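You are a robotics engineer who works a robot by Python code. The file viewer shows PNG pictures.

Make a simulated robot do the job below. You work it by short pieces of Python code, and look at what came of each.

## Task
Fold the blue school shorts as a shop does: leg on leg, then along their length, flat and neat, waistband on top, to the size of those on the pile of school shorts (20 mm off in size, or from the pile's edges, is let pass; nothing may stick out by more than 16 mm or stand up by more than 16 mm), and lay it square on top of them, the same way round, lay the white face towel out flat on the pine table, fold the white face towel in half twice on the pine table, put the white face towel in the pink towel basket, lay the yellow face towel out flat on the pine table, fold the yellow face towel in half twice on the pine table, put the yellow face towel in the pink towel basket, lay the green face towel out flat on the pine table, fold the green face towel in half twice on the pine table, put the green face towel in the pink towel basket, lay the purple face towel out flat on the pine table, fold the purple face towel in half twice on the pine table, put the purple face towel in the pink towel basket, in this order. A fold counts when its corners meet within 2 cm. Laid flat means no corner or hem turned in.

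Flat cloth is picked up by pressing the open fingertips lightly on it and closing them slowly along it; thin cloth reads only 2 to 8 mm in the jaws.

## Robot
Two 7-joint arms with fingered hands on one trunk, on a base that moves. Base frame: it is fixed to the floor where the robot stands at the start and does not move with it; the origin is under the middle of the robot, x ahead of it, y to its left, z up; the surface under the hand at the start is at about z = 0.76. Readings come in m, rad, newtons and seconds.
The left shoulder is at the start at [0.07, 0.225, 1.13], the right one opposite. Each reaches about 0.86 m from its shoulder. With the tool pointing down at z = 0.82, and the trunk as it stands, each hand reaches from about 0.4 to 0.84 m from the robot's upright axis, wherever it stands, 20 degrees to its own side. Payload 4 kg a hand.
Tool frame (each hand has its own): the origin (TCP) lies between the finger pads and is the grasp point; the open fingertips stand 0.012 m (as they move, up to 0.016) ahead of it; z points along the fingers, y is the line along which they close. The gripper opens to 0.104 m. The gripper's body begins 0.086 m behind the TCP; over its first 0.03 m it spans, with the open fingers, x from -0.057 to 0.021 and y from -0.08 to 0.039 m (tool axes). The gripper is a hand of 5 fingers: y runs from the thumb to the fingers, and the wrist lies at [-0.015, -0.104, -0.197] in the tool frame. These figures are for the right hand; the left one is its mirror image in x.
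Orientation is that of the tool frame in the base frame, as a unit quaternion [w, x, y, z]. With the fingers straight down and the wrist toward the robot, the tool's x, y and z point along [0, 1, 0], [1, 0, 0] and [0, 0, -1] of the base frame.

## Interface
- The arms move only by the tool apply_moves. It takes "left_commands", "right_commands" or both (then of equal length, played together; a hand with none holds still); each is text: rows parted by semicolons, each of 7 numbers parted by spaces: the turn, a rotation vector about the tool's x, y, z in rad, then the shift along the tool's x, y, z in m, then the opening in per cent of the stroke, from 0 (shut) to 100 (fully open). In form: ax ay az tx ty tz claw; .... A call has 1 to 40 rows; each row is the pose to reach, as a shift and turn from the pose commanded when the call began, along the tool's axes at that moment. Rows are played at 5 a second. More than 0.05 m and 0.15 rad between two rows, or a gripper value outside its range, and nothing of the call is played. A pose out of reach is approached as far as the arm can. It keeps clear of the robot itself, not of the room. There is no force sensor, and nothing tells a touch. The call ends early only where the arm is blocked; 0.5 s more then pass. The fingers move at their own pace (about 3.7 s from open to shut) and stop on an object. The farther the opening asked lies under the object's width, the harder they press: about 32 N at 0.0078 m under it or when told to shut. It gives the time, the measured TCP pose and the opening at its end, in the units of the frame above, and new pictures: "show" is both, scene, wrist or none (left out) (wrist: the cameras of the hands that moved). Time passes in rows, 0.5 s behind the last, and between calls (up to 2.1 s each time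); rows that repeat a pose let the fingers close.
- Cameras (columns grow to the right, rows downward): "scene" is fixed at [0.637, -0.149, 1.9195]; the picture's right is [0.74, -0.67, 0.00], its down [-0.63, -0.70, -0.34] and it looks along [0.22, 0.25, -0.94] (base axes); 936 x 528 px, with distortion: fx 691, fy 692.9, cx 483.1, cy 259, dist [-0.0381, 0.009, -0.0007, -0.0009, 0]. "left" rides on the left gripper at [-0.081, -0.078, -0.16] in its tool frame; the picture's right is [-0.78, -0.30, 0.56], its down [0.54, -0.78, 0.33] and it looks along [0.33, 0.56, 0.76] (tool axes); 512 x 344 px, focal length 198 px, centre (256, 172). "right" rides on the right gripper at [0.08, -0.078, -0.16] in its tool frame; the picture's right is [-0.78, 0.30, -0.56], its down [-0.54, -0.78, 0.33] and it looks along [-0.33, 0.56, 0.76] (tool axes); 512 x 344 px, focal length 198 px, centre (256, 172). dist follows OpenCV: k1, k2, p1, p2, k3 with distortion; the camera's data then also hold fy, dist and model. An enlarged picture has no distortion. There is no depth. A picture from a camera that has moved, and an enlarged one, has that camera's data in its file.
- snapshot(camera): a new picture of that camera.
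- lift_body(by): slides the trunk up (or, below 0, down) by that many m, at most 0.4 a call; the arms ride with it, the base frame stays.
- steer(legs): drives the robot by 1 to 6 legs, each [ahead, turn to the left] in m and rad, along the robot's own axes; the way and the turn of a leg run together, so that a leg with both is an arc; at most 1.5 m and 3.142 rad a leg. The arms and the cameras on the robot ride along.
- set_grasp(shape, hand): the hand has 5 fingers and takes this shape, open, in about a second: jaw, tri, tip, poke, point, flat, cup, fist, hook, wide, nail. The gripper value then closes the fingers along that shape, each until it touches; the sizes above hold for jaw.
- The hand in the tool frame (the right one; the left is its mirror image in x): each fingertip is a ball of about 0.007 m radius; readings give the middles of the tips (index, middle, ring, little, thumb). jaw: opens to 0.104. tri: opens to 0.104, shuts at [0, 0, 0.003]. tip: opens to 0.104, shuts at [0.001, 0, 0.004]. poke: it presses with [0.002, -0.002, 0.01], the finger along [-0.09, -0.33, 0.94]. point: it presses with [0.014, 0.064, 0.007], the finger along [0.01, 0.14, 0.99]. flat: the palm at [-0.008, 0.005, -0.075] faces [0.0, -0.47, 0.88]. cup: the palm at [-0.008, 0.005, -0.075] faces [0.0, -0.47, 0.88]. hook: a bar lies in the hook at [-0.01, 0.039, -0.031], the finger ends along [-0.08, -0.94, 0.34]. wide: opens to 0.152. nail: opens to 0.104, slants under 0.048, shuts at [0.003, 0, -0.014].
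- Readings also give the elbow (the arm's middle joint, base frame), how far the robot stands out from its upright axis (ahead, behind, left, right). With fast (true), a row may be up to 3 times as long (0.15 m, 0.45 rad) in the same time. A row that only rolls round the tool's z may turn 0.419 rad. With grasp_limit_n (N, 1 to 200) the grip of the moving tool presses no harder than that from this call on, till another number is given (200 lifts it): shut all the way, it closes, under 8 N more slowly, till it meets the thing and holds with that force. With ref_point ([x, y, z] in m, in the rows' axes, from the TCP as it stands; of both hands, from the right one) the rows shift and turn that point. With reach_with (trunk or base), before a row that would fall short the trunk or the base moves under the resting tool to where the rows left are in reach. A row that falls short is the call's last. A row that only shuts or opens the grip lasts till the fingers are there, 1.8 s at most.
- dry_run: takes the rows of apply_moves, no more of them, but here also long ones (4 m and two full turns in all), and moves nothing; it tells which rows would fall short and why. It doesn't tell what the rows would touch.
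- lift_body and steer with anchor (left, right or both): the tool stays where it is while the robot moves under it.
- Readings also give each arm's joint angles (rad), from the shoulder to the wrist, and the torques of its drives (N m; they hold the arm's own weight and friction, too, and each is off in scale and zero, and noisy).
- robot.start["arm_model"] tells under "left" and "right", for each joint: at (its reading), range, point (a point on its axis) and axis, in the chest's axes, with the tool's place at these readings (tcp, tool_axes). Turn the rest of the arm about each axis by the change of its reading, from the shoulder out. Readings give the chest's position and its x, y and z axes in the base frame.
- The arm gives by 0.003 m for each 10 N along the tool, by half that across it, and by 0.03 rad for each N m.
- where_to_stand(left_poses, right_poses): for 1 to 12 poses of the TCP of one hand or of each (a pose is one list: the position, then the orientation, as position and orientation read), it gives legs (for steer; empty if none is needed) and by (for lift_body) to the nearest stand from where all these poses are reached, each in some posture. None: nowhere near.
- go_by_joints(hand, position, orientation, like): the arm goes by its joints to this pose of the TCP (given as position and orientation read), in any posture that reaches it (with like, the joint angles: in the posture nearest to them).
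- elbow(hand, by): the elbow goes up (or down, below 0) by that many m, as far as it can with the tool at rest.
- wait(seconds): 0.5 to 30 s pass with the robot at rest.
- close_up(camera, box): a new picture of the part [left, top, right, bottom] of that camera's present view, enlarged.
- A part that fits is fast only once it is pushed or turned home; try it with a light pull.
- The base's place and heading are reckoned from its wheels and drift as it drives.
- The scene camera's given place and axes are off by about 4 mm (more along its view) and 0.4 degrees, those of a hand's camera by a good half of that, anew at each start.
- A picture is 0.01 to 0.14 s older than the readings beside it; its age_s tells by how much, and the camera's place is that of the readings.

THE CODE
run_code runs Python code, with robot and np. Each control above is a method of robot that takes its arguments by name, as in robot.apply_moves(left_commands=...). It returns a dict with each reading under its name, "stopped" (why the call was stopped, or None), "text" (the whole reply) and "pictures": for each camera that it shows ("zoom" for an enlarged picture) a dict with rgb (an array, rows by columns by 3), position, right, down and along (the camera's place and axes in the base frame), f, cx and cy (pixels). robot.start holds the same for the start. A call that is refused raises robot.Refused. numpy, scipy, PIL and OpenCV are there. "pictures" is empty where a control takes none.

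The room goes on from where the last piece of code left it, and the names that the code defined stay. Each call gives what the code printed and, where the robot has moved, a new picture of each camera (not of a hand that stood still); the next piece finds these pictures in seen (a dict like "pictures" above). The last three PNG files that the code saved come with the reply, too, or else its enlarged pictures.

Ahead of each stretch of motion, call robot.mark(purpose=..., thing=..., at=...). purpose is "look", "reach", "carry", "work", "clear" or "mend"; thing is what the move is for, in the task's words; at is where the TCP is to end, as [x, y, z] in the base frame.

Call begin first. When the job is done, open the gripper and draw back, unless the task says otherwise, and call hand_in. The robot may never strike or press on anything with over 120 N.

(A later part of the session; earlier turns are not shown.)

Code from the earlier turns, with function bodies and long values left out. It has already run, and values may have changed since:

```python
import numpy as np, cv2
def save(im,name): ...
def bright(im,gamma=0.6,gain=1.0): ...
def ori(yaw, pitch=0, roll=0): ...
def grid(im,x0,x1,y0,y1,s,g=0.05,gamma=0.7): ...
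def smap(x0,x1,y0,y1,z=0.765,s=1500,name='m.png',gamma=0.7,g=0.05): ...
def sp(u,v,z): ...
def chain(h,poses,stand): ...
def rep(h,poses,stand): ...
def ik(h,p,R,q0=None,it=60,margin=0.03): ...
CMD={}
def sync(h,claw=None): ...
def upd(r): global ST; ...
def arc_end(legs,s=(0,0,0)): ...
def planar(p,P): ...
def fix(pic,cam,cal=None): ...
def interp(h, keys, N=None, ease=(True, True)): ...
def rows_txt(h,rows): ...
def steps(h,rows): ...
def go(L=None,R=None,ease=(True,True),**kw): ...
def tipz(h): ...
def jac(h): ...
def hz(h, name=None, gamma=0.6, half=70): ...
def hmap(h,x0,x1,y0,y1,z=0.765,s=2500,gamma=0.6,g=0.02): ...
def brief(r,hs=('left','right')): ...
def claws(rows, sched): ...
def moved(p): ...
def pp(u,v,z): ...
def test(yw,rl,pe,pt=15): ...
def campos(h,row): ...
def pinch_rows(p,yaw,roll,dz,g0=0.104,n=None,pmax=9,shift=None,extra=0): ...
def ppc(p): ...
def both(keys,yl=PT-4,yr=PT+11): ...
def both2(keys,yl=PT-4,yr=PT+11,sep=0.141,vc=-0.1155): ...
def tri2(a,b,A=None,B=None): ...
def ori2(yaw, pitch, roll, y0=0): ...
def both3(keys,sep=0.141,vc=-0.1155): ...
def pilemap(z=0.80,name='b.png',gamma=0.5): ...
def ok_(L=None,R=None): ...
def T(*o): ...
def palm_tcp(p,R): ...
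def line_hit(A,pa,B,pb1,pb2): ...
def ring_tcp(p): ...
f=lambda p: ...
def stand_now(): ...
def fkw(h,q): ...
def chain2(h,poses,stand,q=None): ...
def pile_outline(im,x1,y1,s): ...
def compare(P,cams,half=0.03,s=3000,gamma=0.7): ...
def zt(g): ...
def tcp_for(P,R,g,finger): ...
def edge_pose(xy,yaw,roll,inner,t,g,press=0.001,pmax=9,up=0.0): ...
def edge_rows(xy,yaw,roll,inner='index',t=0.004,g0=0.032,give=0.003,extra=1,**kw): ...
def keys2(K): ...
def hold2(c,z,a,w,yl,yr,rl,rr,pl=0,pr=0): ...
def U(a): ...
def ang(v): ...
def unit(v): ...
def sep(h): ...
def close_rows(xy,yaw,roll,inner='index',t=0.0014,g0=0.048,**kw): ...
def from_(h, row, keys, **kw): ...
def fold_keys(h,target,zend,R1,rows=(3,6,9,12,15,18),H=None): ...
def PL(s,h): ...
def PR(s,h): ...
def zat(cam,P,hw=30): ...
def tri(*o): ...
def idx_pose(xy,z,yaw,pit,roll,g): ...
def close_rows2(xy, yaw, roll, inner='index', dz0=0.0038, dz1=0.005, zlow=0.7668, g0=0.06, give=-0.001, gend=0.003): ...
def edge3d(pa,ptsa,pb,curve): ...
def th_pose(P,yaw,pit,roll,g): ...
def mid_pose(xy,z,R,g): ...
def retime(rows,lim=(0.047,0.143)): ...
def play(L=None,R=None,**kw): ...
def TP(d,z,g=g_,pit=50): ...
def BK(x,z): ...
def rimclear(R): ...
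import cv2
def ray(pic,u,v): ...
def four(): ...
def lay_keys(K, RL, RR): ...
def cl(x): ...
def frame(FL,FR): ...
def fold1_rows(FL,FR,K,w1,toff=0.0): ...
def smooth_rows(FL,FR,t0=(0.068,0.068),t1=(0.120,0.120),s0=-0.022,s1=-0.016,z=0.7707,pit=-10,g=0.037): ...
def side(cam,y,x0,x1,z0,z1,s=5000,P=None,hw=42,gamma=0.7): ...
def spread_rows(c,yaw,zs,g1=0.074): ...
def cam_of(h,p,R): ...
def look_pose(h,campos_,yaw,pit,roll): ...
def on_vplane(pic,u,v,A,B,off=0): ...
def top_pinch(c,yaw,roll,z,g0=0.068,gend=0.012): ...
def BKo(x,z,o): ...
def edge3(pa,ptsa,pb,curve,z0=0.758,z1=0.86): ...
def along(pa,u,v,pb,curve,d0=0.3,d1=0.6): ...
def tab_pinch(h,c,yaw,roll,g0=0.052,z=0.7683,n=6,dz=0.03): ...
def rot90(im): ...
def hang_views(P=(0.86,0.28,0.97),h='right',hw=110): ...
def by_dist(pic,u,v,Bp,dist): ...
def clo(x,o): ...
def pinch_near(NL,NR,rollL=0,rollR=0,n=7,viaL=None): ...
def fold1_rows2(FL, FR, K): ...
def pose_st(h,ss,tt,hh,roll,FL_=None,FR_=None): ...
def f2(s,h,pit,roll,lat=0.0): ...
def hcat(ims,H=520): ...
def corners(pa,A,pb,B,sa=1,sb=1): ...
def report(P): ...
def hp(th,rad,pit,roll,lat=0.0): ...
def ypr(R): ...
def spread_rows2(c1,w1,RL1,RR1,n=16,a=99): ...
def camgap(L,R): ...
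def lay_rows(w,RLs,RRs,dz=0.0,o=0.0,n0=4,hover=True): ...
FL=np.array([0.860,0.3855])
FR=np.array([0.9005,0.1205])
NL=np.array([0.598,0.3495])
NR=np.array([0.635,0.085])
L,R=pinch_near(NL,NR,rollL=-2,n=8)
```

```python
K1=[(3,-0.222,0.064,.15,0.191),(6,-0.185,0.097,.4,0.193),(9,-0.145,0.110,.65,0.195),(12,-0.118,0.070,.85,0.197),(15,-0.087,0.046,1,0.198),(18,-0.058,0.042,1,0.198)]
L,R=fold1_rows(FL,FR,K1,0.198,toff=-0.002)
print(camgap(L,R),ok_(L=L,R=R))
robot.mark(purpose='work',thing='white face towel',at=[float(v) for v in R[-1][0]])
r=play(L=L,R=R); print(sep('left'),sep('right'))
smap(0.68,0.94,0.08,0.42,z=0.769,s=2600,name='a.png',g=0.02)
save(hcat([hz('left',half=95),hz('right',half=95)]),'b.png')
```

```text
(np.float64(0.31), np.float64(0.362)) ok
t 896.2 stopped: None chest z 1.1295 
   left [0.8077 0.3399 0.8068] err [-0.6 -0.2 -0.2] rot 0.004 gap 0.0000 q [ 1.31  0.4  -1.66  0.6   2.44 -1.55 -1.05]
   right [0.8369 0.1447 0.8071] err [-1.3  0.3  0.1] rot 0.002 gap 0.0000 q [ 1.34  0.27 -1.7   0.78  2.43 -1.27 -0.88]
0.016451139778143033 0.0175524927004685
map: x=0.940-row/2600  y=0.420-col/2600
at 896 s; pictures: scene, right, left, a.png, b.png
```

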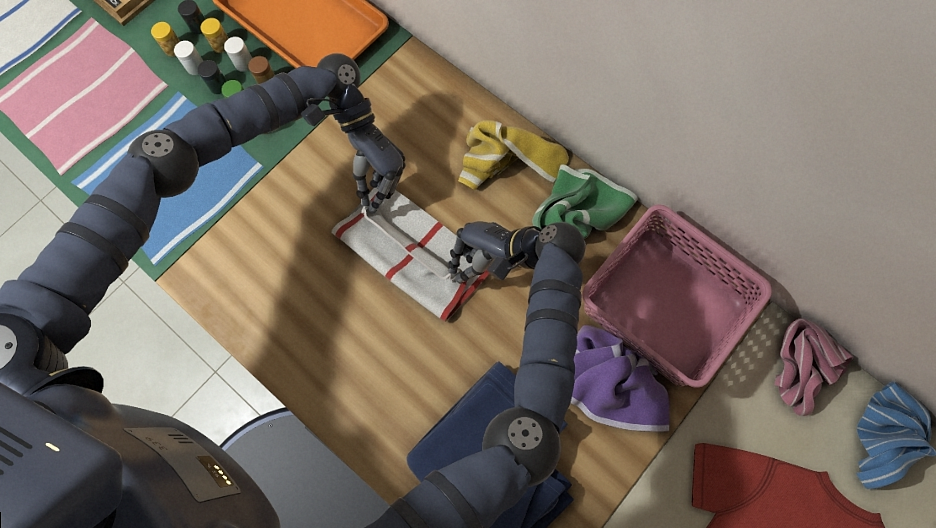

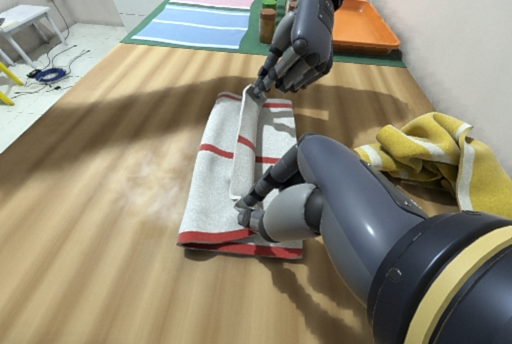

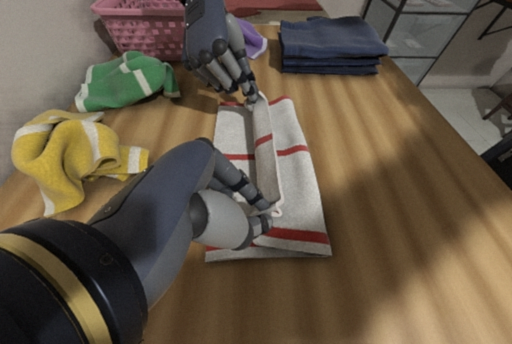

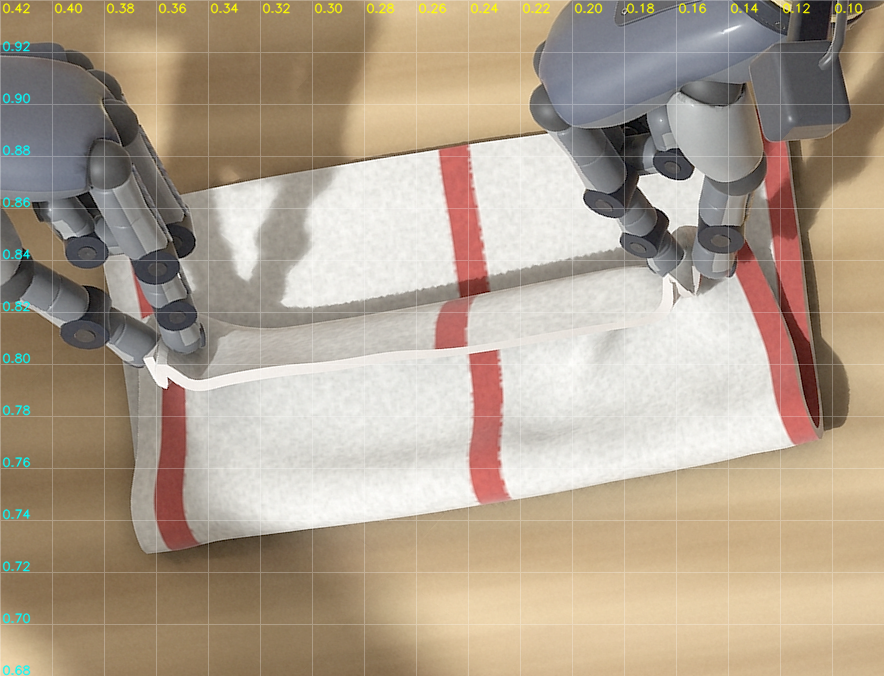

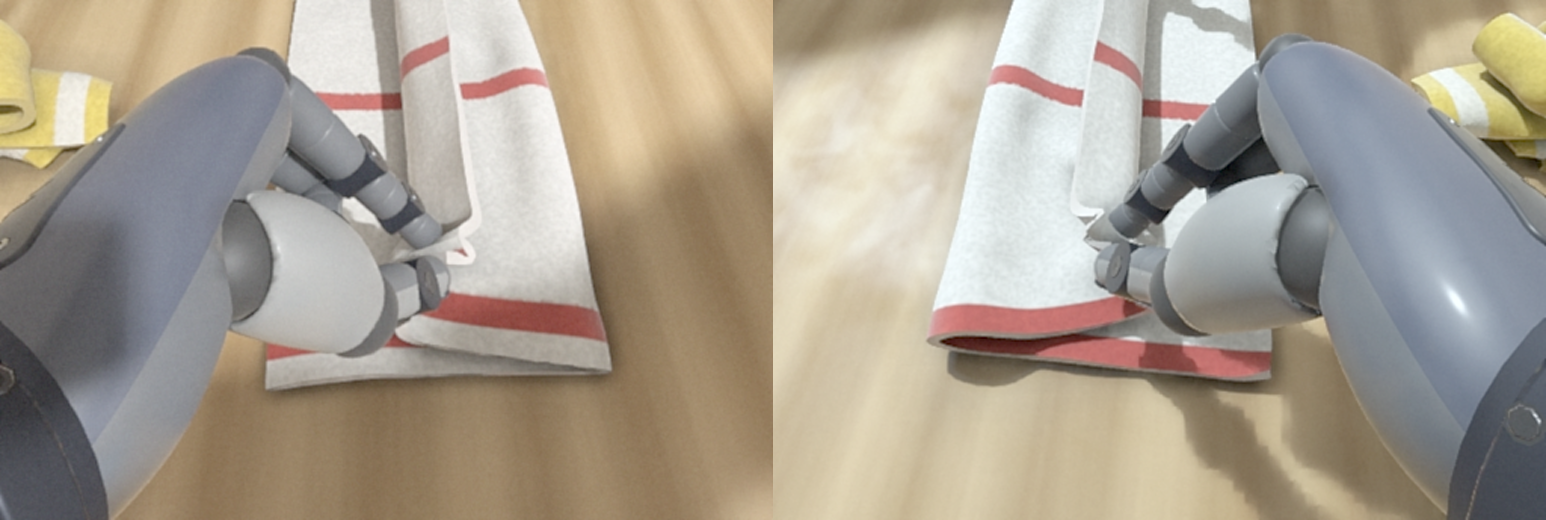

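```python
L=interp('left',[(6,*pose_st('left',-0.040,0.097,0.042,-37),0)]); R=interp('right',[(6,*pose_st('right',-0.045,-0.101,0.042,33),0)])
print(ok_(L=L,R=R))
robot.mark(purpose='work',thing='white face towel',at=[float(v) for v in R[-1][0]])
r=play(L=L,R=R); print(sep('left'),sep('right'))
smap(0.68,0.94,0.08,0.42,z=0.769,s=2600,name='a.png',g=0.02)
save(hcat([hz('left',half=95),hz('right',half=95)]),'b.png')
```

```text
ok
t 897.9 stopped: None chest z 1.1295 
   left [0.8256 0.3426 0.807 ] err [-0.5 -0.2  0. ] rot 0.004 gap 0.0000 q [ 1.3   0.22 -1.65  0.23  2.43 -1.7  -1.17]
   right [0.8502 0.1467 0.8066] err [-0.8  0.3 -0.4] rot 0.002 gap 0.0000 q [ 1.34  0.21 -1.69  0.64  2.43 -1.33 -0.92]
0.016451139778143033 0.0175524927004685
map: x=0.940-row/2600  y=0.420-col/2600
at 898 s; pictures: scene, right, left, a.png, b.png
```

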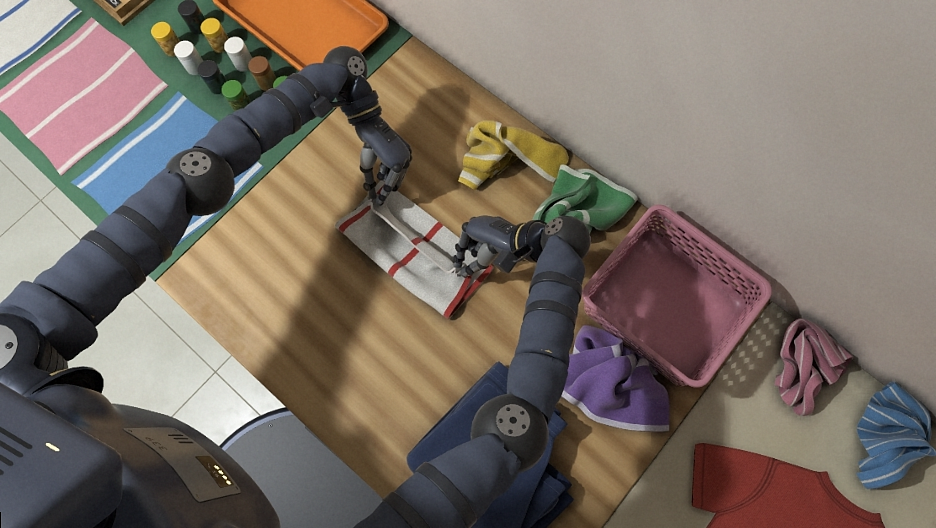

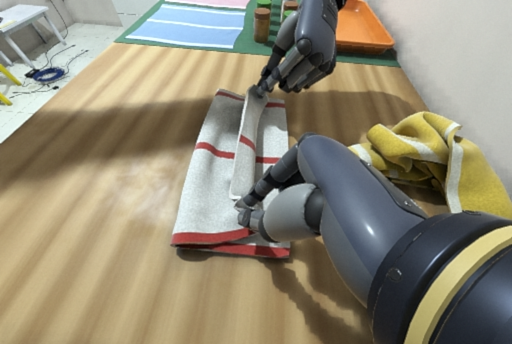

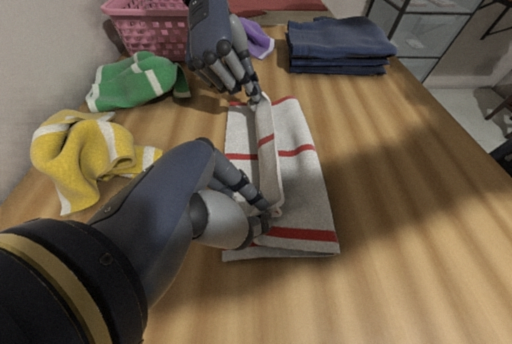

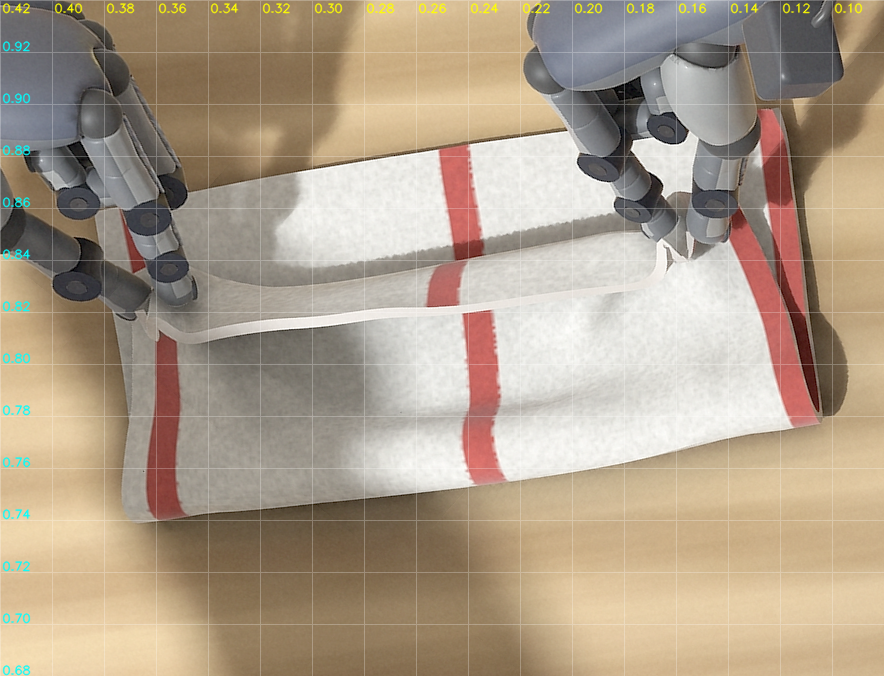

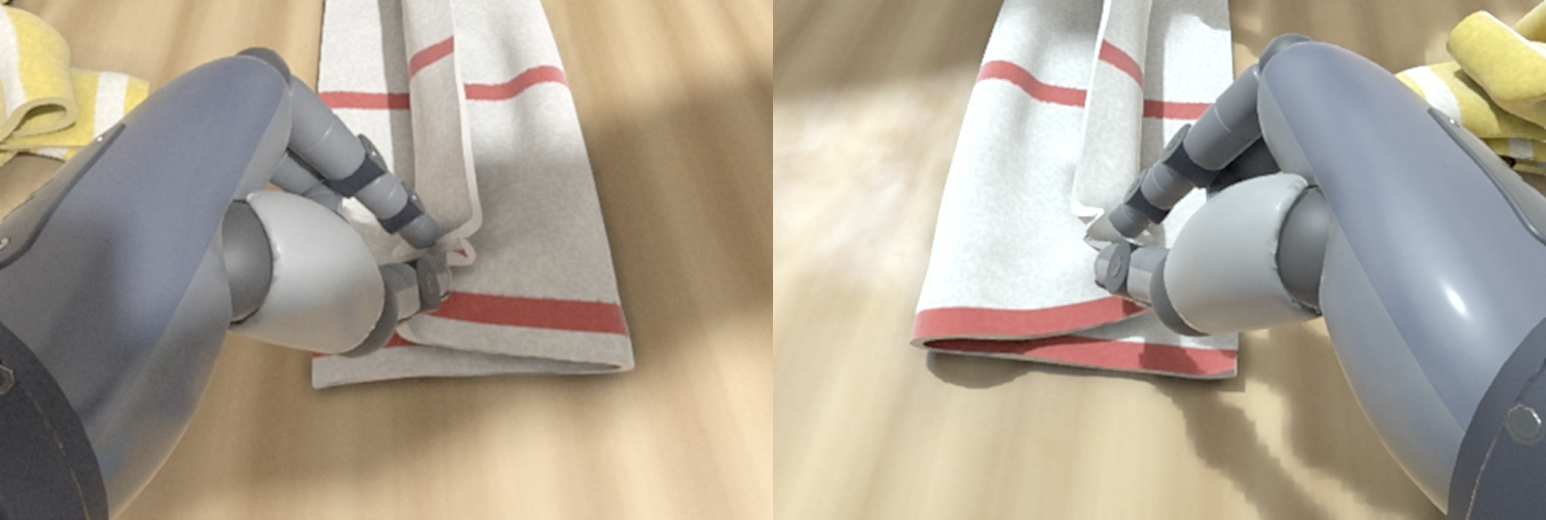

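```python
def release1(sL,tL,sR,tR,h=0.042):
    out=[]
    for hh,ss,tt,rl in (('left',sL,tL,-37),('right',sR,tR,33)):
        rows=interp(hh,[(2,*pose_st(hh,ss+0.003,tt,h,rl),0),(6,*pose_st(hh,ss+0.008,tt,h,rl),36),(10,*pose_st(hh,ss+0.016,tt,h+0.006,rl*0.9),36),(16,*pose_st(hh,ss+0.018,tt*1.1,h+0.055,rl*0.4),36)])
        out.append(claws(rows,{0:0,2:36}))
    return out
L,R=release1(-0.040,0.097,-0.045,-0.101)
print(ok_(L=L,R=R))
r=play(L=L,R=R)
smap(0.68,0.94,0.08,0.42,z=0.769,s=2600,name='a.png',g=0.02)
save(hcat([hmap('left',0.72,0.92,0.24,0.42,z=0.768,s=3000),hmap('right',0.74,0.94,0.08,0.26,z=0.768,s=3000)]),'b.png')
```

```text
left hand would fall short: row 3.. (row 3: joint 4 at its end (1 is at the shoulder); short by 0.004 m and 0.0 rad; another posture of the arm reache
DRY: left hand would fall short: row 3, 4, 5, 6, 7, 8, 9 (row 3: joint 4 at its end (1 is at the shoulder); short by 0.004 m and 0.0 rad; another posture of the arm reaches the last pose; with reach_with the robot looks for a place from which the rows are in reach)
Traceback (most recent call last):
  File "code364", line 9, in <module>
    r=play(L=L,R=R)
  File "code168", line 22, in play
    return _play0(rows.get('left'),rows.get('right'),**kw)
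  File "code29", line 20, in play
    if not ok: raise RuntimeError('not in reach; nothing moved')
               ^^^^^^^^^^^^^^^^^^^^^^^^^^^^^^^^^^^^^^^^^^^^^^^^^
RuntimeError: not in reach; nothing moved
at 898 s; pictures: scene
```

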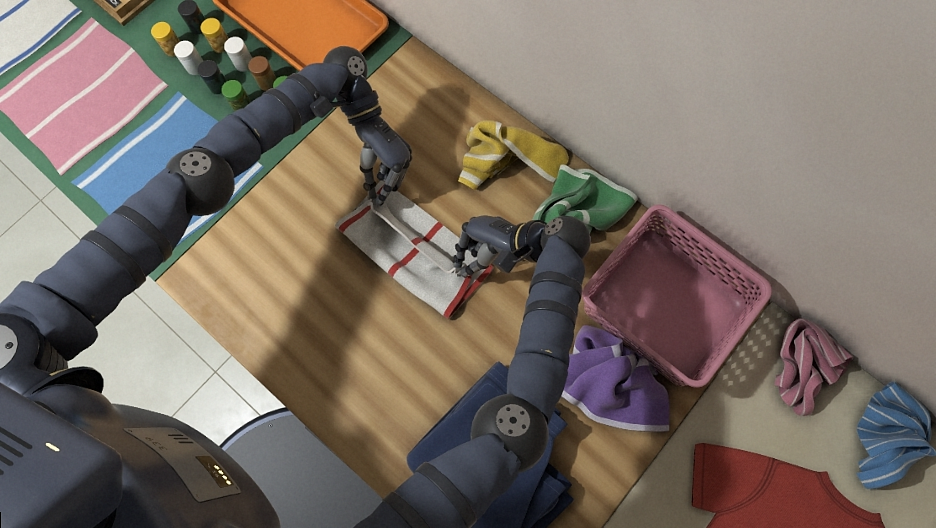

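```python
def release1(sL,tL,sR,tR,h=0.042,rl0=(-37,33)):
    out=[]
    for hh,ss,tt,rl,k in (('left',sL,tL,rl0[0],(0.93,0.87,0.77)),('right',sR,tR,rl0[1],(1,1,0.9))):
        rows=interp(hh,[(2,*pose_st(hh,ss+0.003,tt,h,rl*k[0]),0),(6,*pose_st(hh,ss+0.008,tt,h,rl*k[1]),36),(10,*pose_st(hh,ss+0.016,tt,h+0.006,rl*k[2]),36),(16,*pose_st(hh,ss+0.018,tt*1.1,h+0.055,rl*0.25),36)])
        out.append(claws(rows,{0:0,2:36}))
    return out
L,R=release1(-0.040,0.097,-0.045,-0.101)
print(ok_(L=L,R=R))
r=play(L=L,R=R)
smap(0.68,0.94,0.08,0.42,z=0.769,s=2600,name='a.png',g=0.02)
save(hcat([hmap('left',0.72,0.92,0.24,0.42,z=0.768,s=3000),hmap('right',0.74,0.94,0.08,0.26,z=0.768,s=3000)]),'b.png')
```

```text
ok
t 901.6 stopped: None chest z 1.1291 
   left [0.8416 0.3552 0.8618] err [-0.8  0.  -0.2] rot 0.006 gap 0.0376 q [ 1.51  0.66 -1.71  1.16  2.23 -1.11 -0.99]
   right [0.8699 0.14   0.8624] err [-0.4  0.9  0.4] rot 0.005 gap 0.0405 q [ 1.53  0.46 -1.75  1.22  2.15 -0.93 -0.74]
map: x=0.940-row/2600  y=0.420-col/2600
at 902 s; pictures: scene, right, left, a.png, b.png
```

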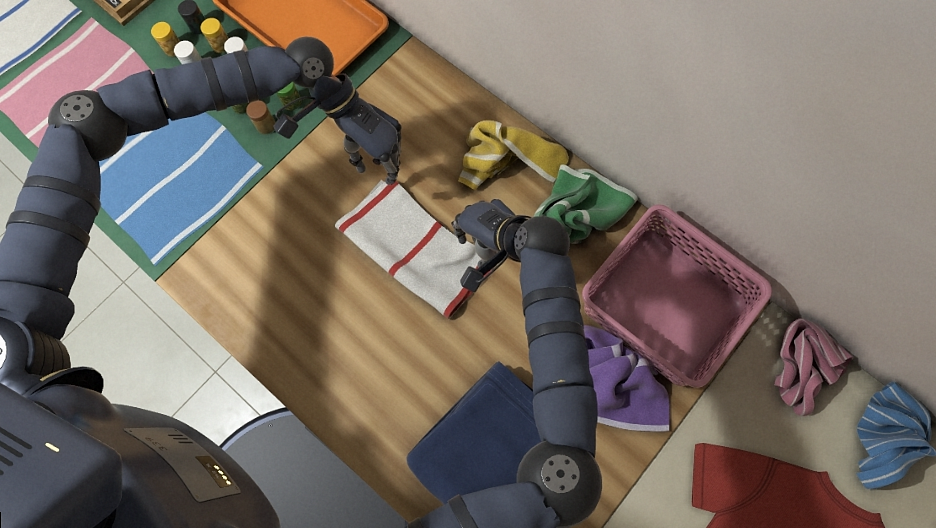

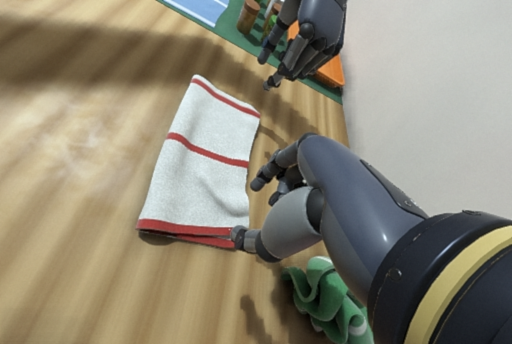

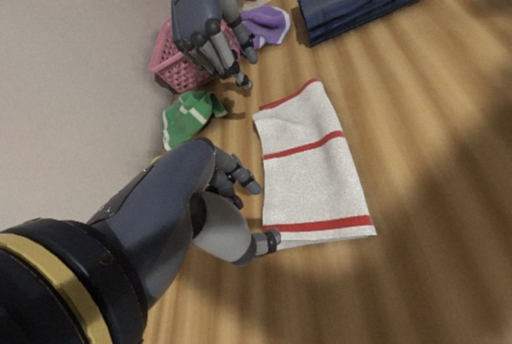

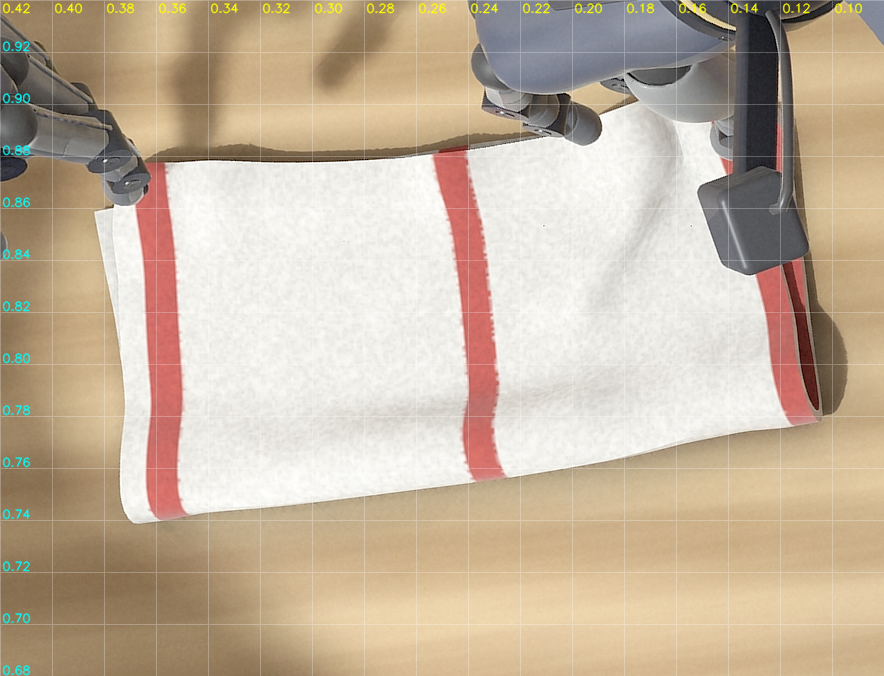

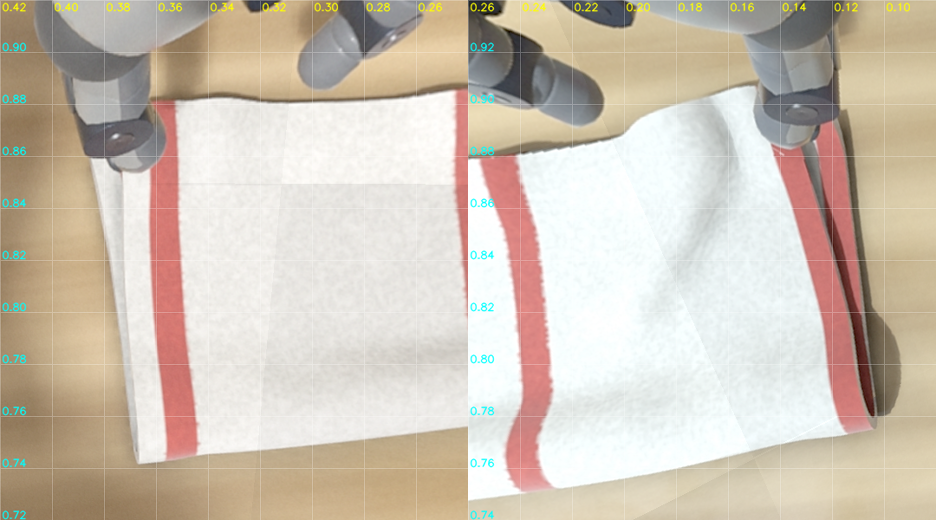

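```python
L,R=smooth_rows(FL,FR,t0=(0.056,0.050),t1=(0.118,0.120),s0=-0.022,s1=-0.018)
L=L+from_('left',L[-1],[(8,(0.795,0.385,0.865),ori(-79,4,3),58)],ease=(False,True)); L=claws(L,{19:58})
R=R+from_('right',R[-1],[(8,(0.83,-0.04,0.92),ori(100,12,-3),66)],ease=(False,True)); R=claws(R,{19:66})
print(camgap(L,R),ok_(L=L,R=R))
robot.mark(purpose='work',thing='white face towel',at=[0.88,0.13,0.775])
r=play(L=L,R=R)
smap(0.68,0.94,0.08,0.42,z=0.769,s=2600,name='a.png',g=0.02)
zr=zat('right',(0.84,0.125,0.772),hw=46)
save(hcat([hmap('left',0.72,0.92,0.26,0.42,z=0.768,s=3000),bright(zr['rgb'],0.8)]),'b.png')
```

```text
(np.float64(0.207), np.float64(0.624)) ok
t 907.5 stopped: None chest z 1.1289 
   left [0.7949 0.3854 0.8645] err [-0.1  0.4 -0.5] rot 0.005 gap 0.0602 q [ 1.5   0.91 -1.69  1.46  2.21 -1.02 -1.24]
   right [ 0.8299 -0.0392  0.9199] err [-0.1  0.8 -0.1] rot 0.002 gap 0.0678 q [ 1.54  1.03 -1.64  1.56  2.36 -1.09 -1.32]
map: x=0.940-row/2600  y=0.420-col/2600
at 908 s; pictures: scene, right, left, a.png, b.png
```

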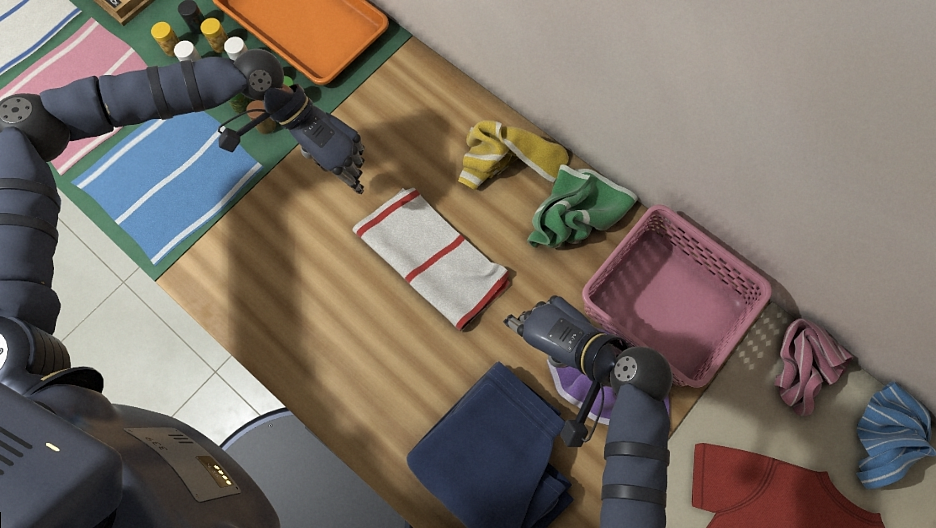

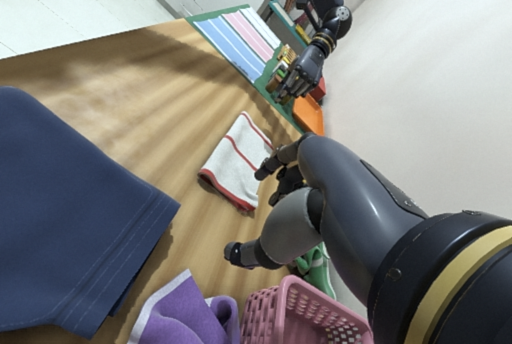

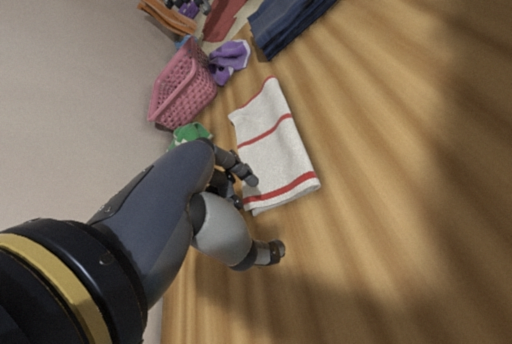

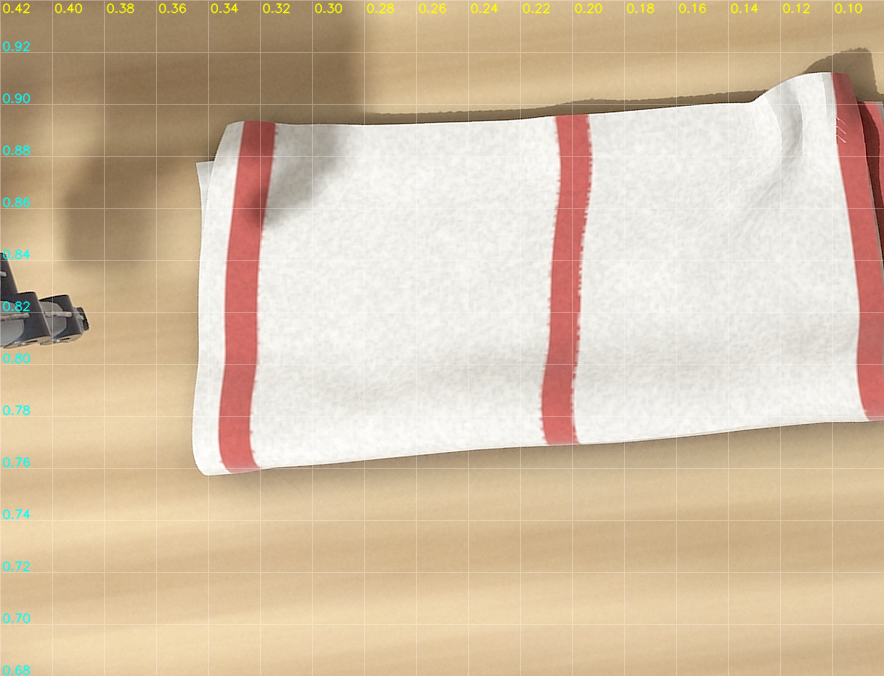

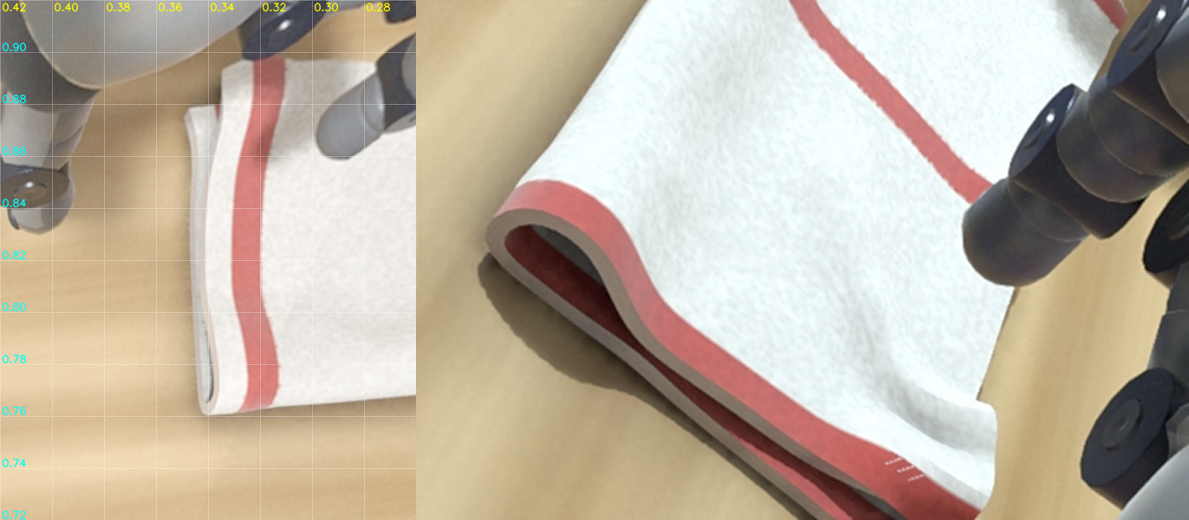

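```python
smap(0.72,0.94,0.04,0.38,z=0.768,s=2700,name='a.png',g=0.02)
zs=zat('scene',(0.89,0.10,0.772),hw=36); zr=zat('right',(0.885,0.10,0.772),hw=36)
save(bright(zs['rgb'],0.9),'c.png'); save(cv2.resize(bright(zr['rgb'],0.8),None,fx=2,fy=2,interpolation=cv2.INTER_CUBIC),'b.png')
```

```text
map: x=0.940-row/2700  y=0.380-col/2700
at 908 s; pictures: a.png, c.png, b.png
```

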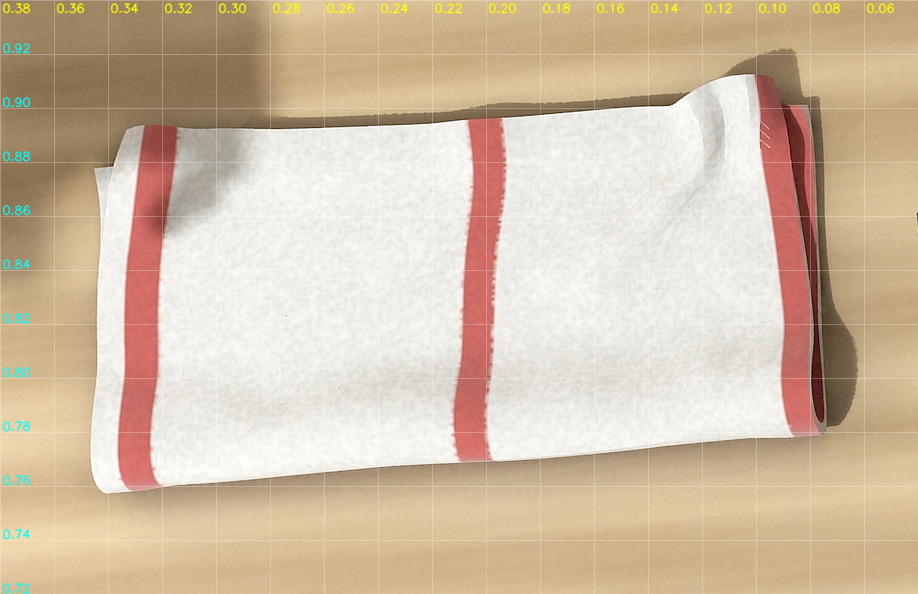

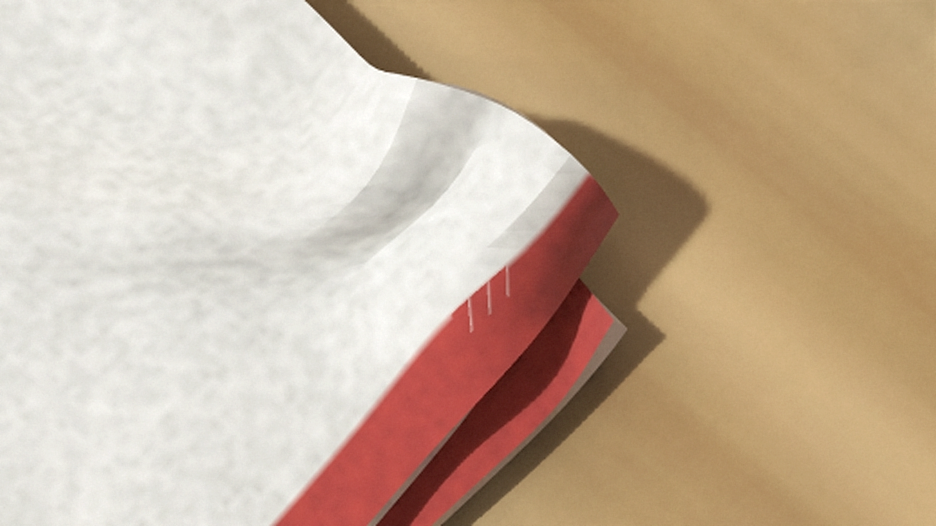

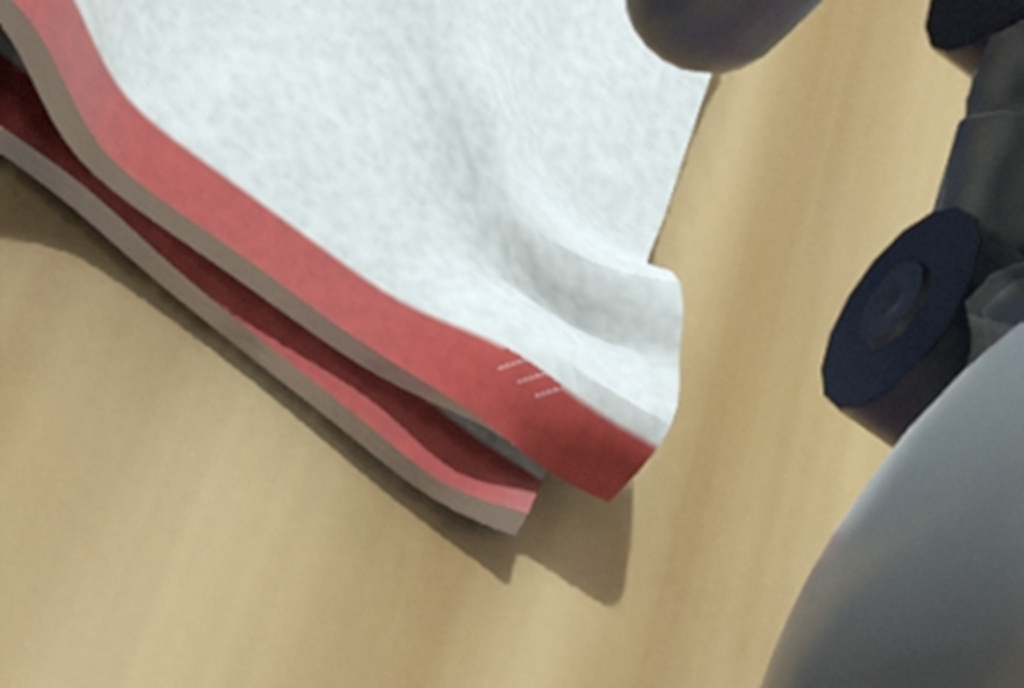

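```python
a2=-85; E0=np.array([0.824,0.3455]); E1=np.array([0.847,0.078])
C=close_rows2(E0+0.058*U(a2),a2,3); p0,R0_,_=C[0]
A=interp('left',[(4,p0+[0,0.004,0.022],R0_,58),(7,p0,R0_,58)])
C=C+[C[-1]]
B=from_('left',C[-1],[(5,*f2(-0.20,0.040,0,5))])
rows=A+C[1:]+B
print(ok_(L=rows))
robot.mark(purpose='work',thing='white face towel',at=[float(v) for v in f2(-0.04,0.048,-32,16)[0]])
r=play(L=rows); print(sep('left'))
save(cv2.resize(hz('left',half=85),None,fx=2,fy=2,interpolation=cv2.INTER_CUBIC),'b.png')
```

```text
ok
t 912.9 stopped: None chest z 1.1289 
   left [0.8293 0.2767 0.8045] err [-0.3 -0.5 -0.5] rot 0.001 gap 0.0000 q [ 1.45  0.6  -1.78  1.35  2.11 -0.86 -1.19]
0.01878430195668713
at 913 s; pictures: scene, left, b.png
```

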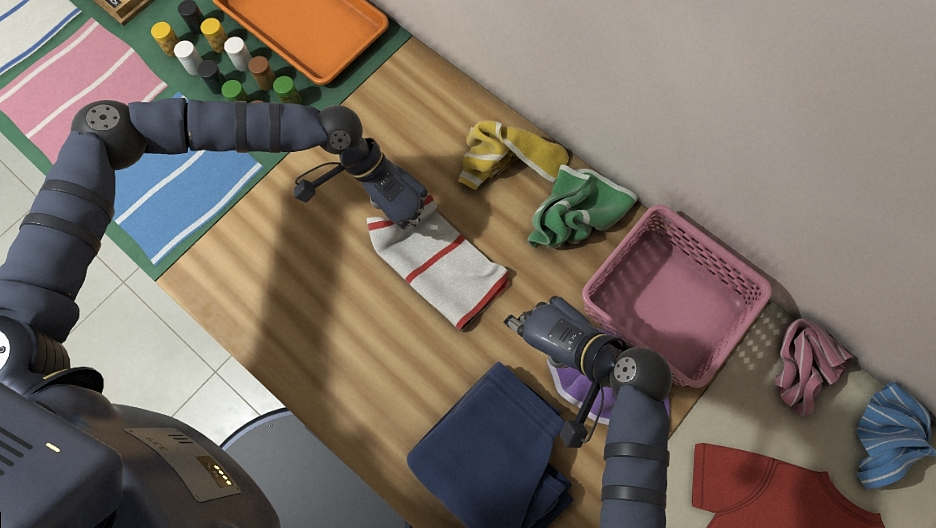

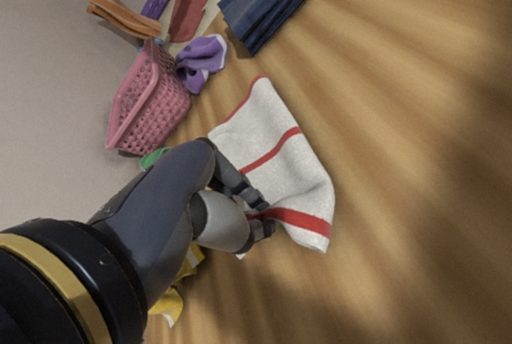

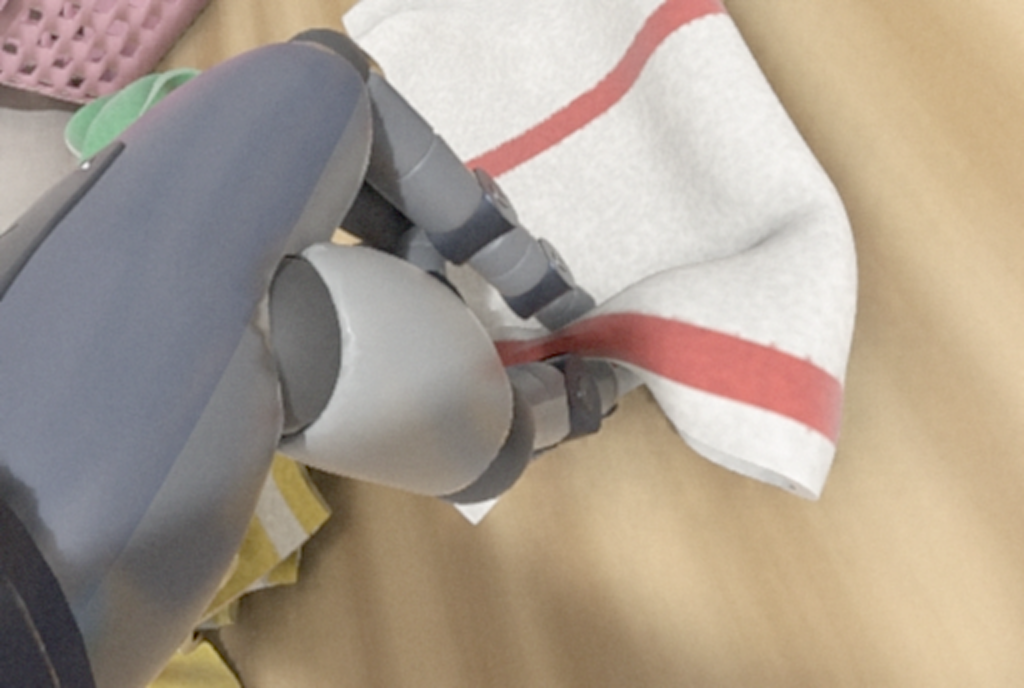

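```python
rows=interp('left',[(3,*f2(-0.175,0.068,-4,8)),(6,*f2(-0.134,0.097,-14,12)),(9,*f2(-0.106,0.078,-24,15,-0.001)),(12,*f2(-0.084,0.057,-30,16,-0.002)),(17,*f2(-0.040,0.048,-32,16,-0.003))],ease=(True,True))
print(ok_(L=rows))
r=play(L=rows); print(sep('left'))
zr=zat('right',(0.84,0.12,0.785),hw=60); save(cv2.resize(bright(zr['rgb'],0.7),None,fx=2,fy=2,interpolation=cv2.INTER_CUBIC),'b.png')
save(hmap('left',0.73,0.93,0.05,0.25,z=0.772,s=4000),'c.png')
```

```text
ok
t 916.9 stopped: None chest z 1.1284 
   left [0.8402 0.1176 0.8127] err [-0.3  0.  -0.3] rot 0.006 gap 0.0000 q [ 1.62 -0.03 -1.96  1.26  1.49 -1.03 -0.3 ]
0.018364367672206956
at 917 s; pictures: scene, left, b.png, c.png
```

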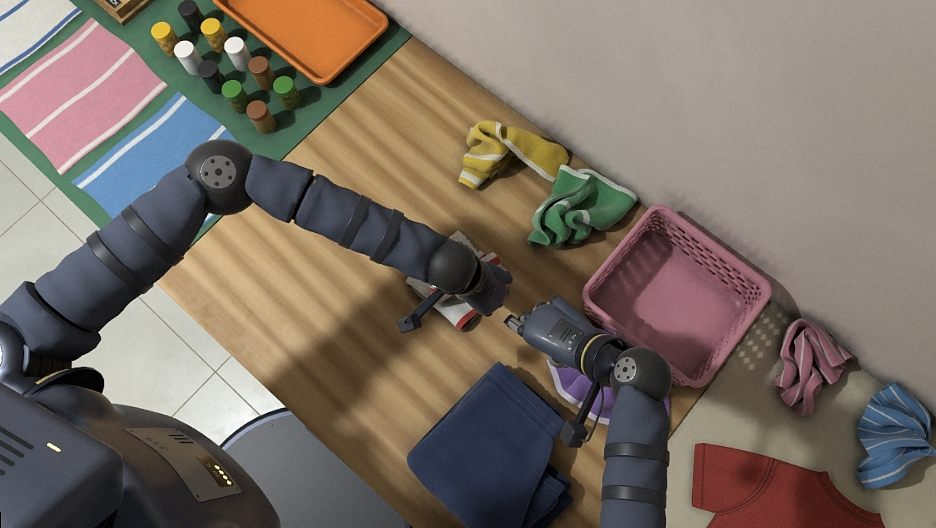

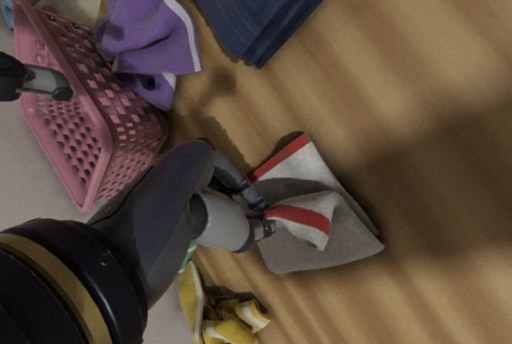

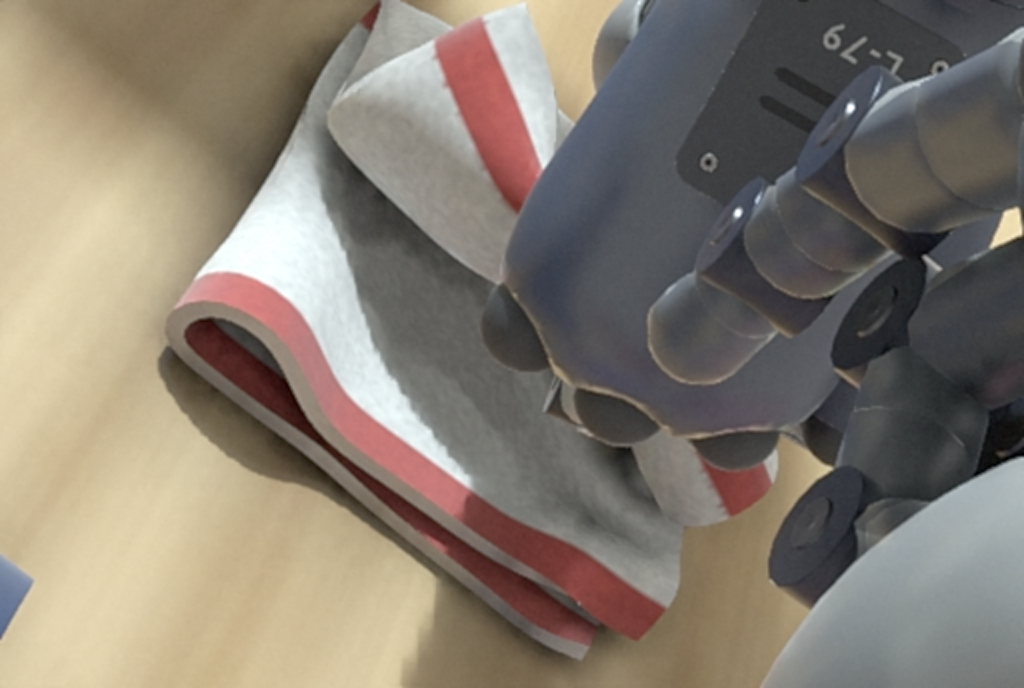

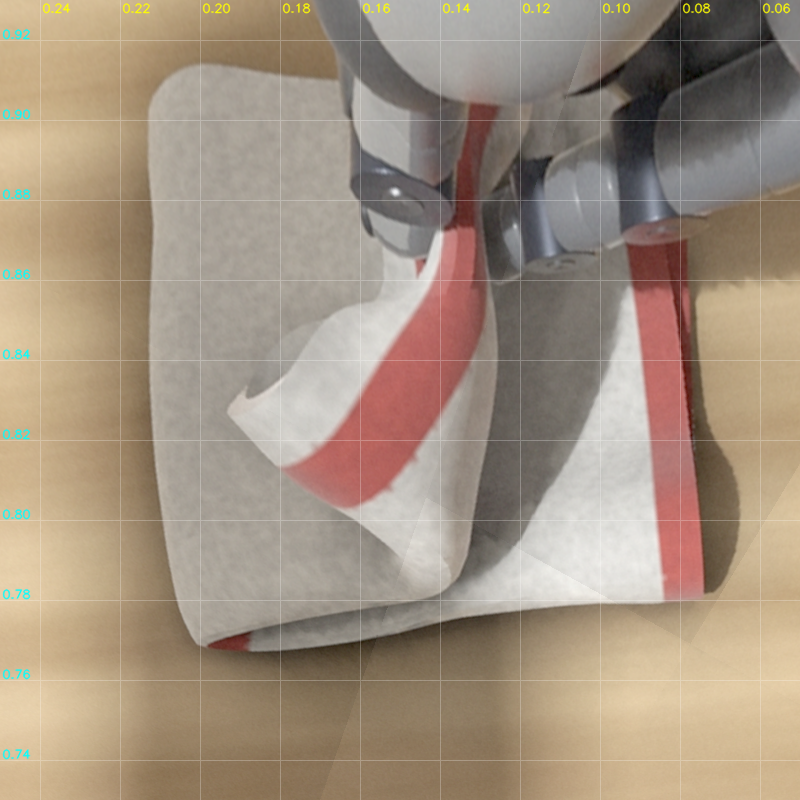

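```python
rows=interp('left',[(5,*f2(-0.027,0.048,-33,16,-0.003))])
print(ok_(L=rows))
r=play(L=rows); print(sep('left'))
zr=zat('right',(0.84,0.12,0.785),hw=60); save(cv2.resize(bright(zr['rgb'],0.7),None,fx=2,fy=2,interpolation=cv2.INTER_CUBIC),'b.png')
save(hmap('left',0.73,0.93,0.05,0.25,z=0.772,s=4000),'c.png')
```

```text
ok
t 918.4 stopped: None chest z 1.1296 
   left [0.841  0.1044 0.8126] err [-0.7 -0.2 -0.4] rot 0.005 gap 0.0000 q [ 1.52 -0.05 -1.82  1.2   1.36 -1.16 -0.31]
0.018364367672206956
at 918 s; pictures: scene, left, b.png, c.png
```

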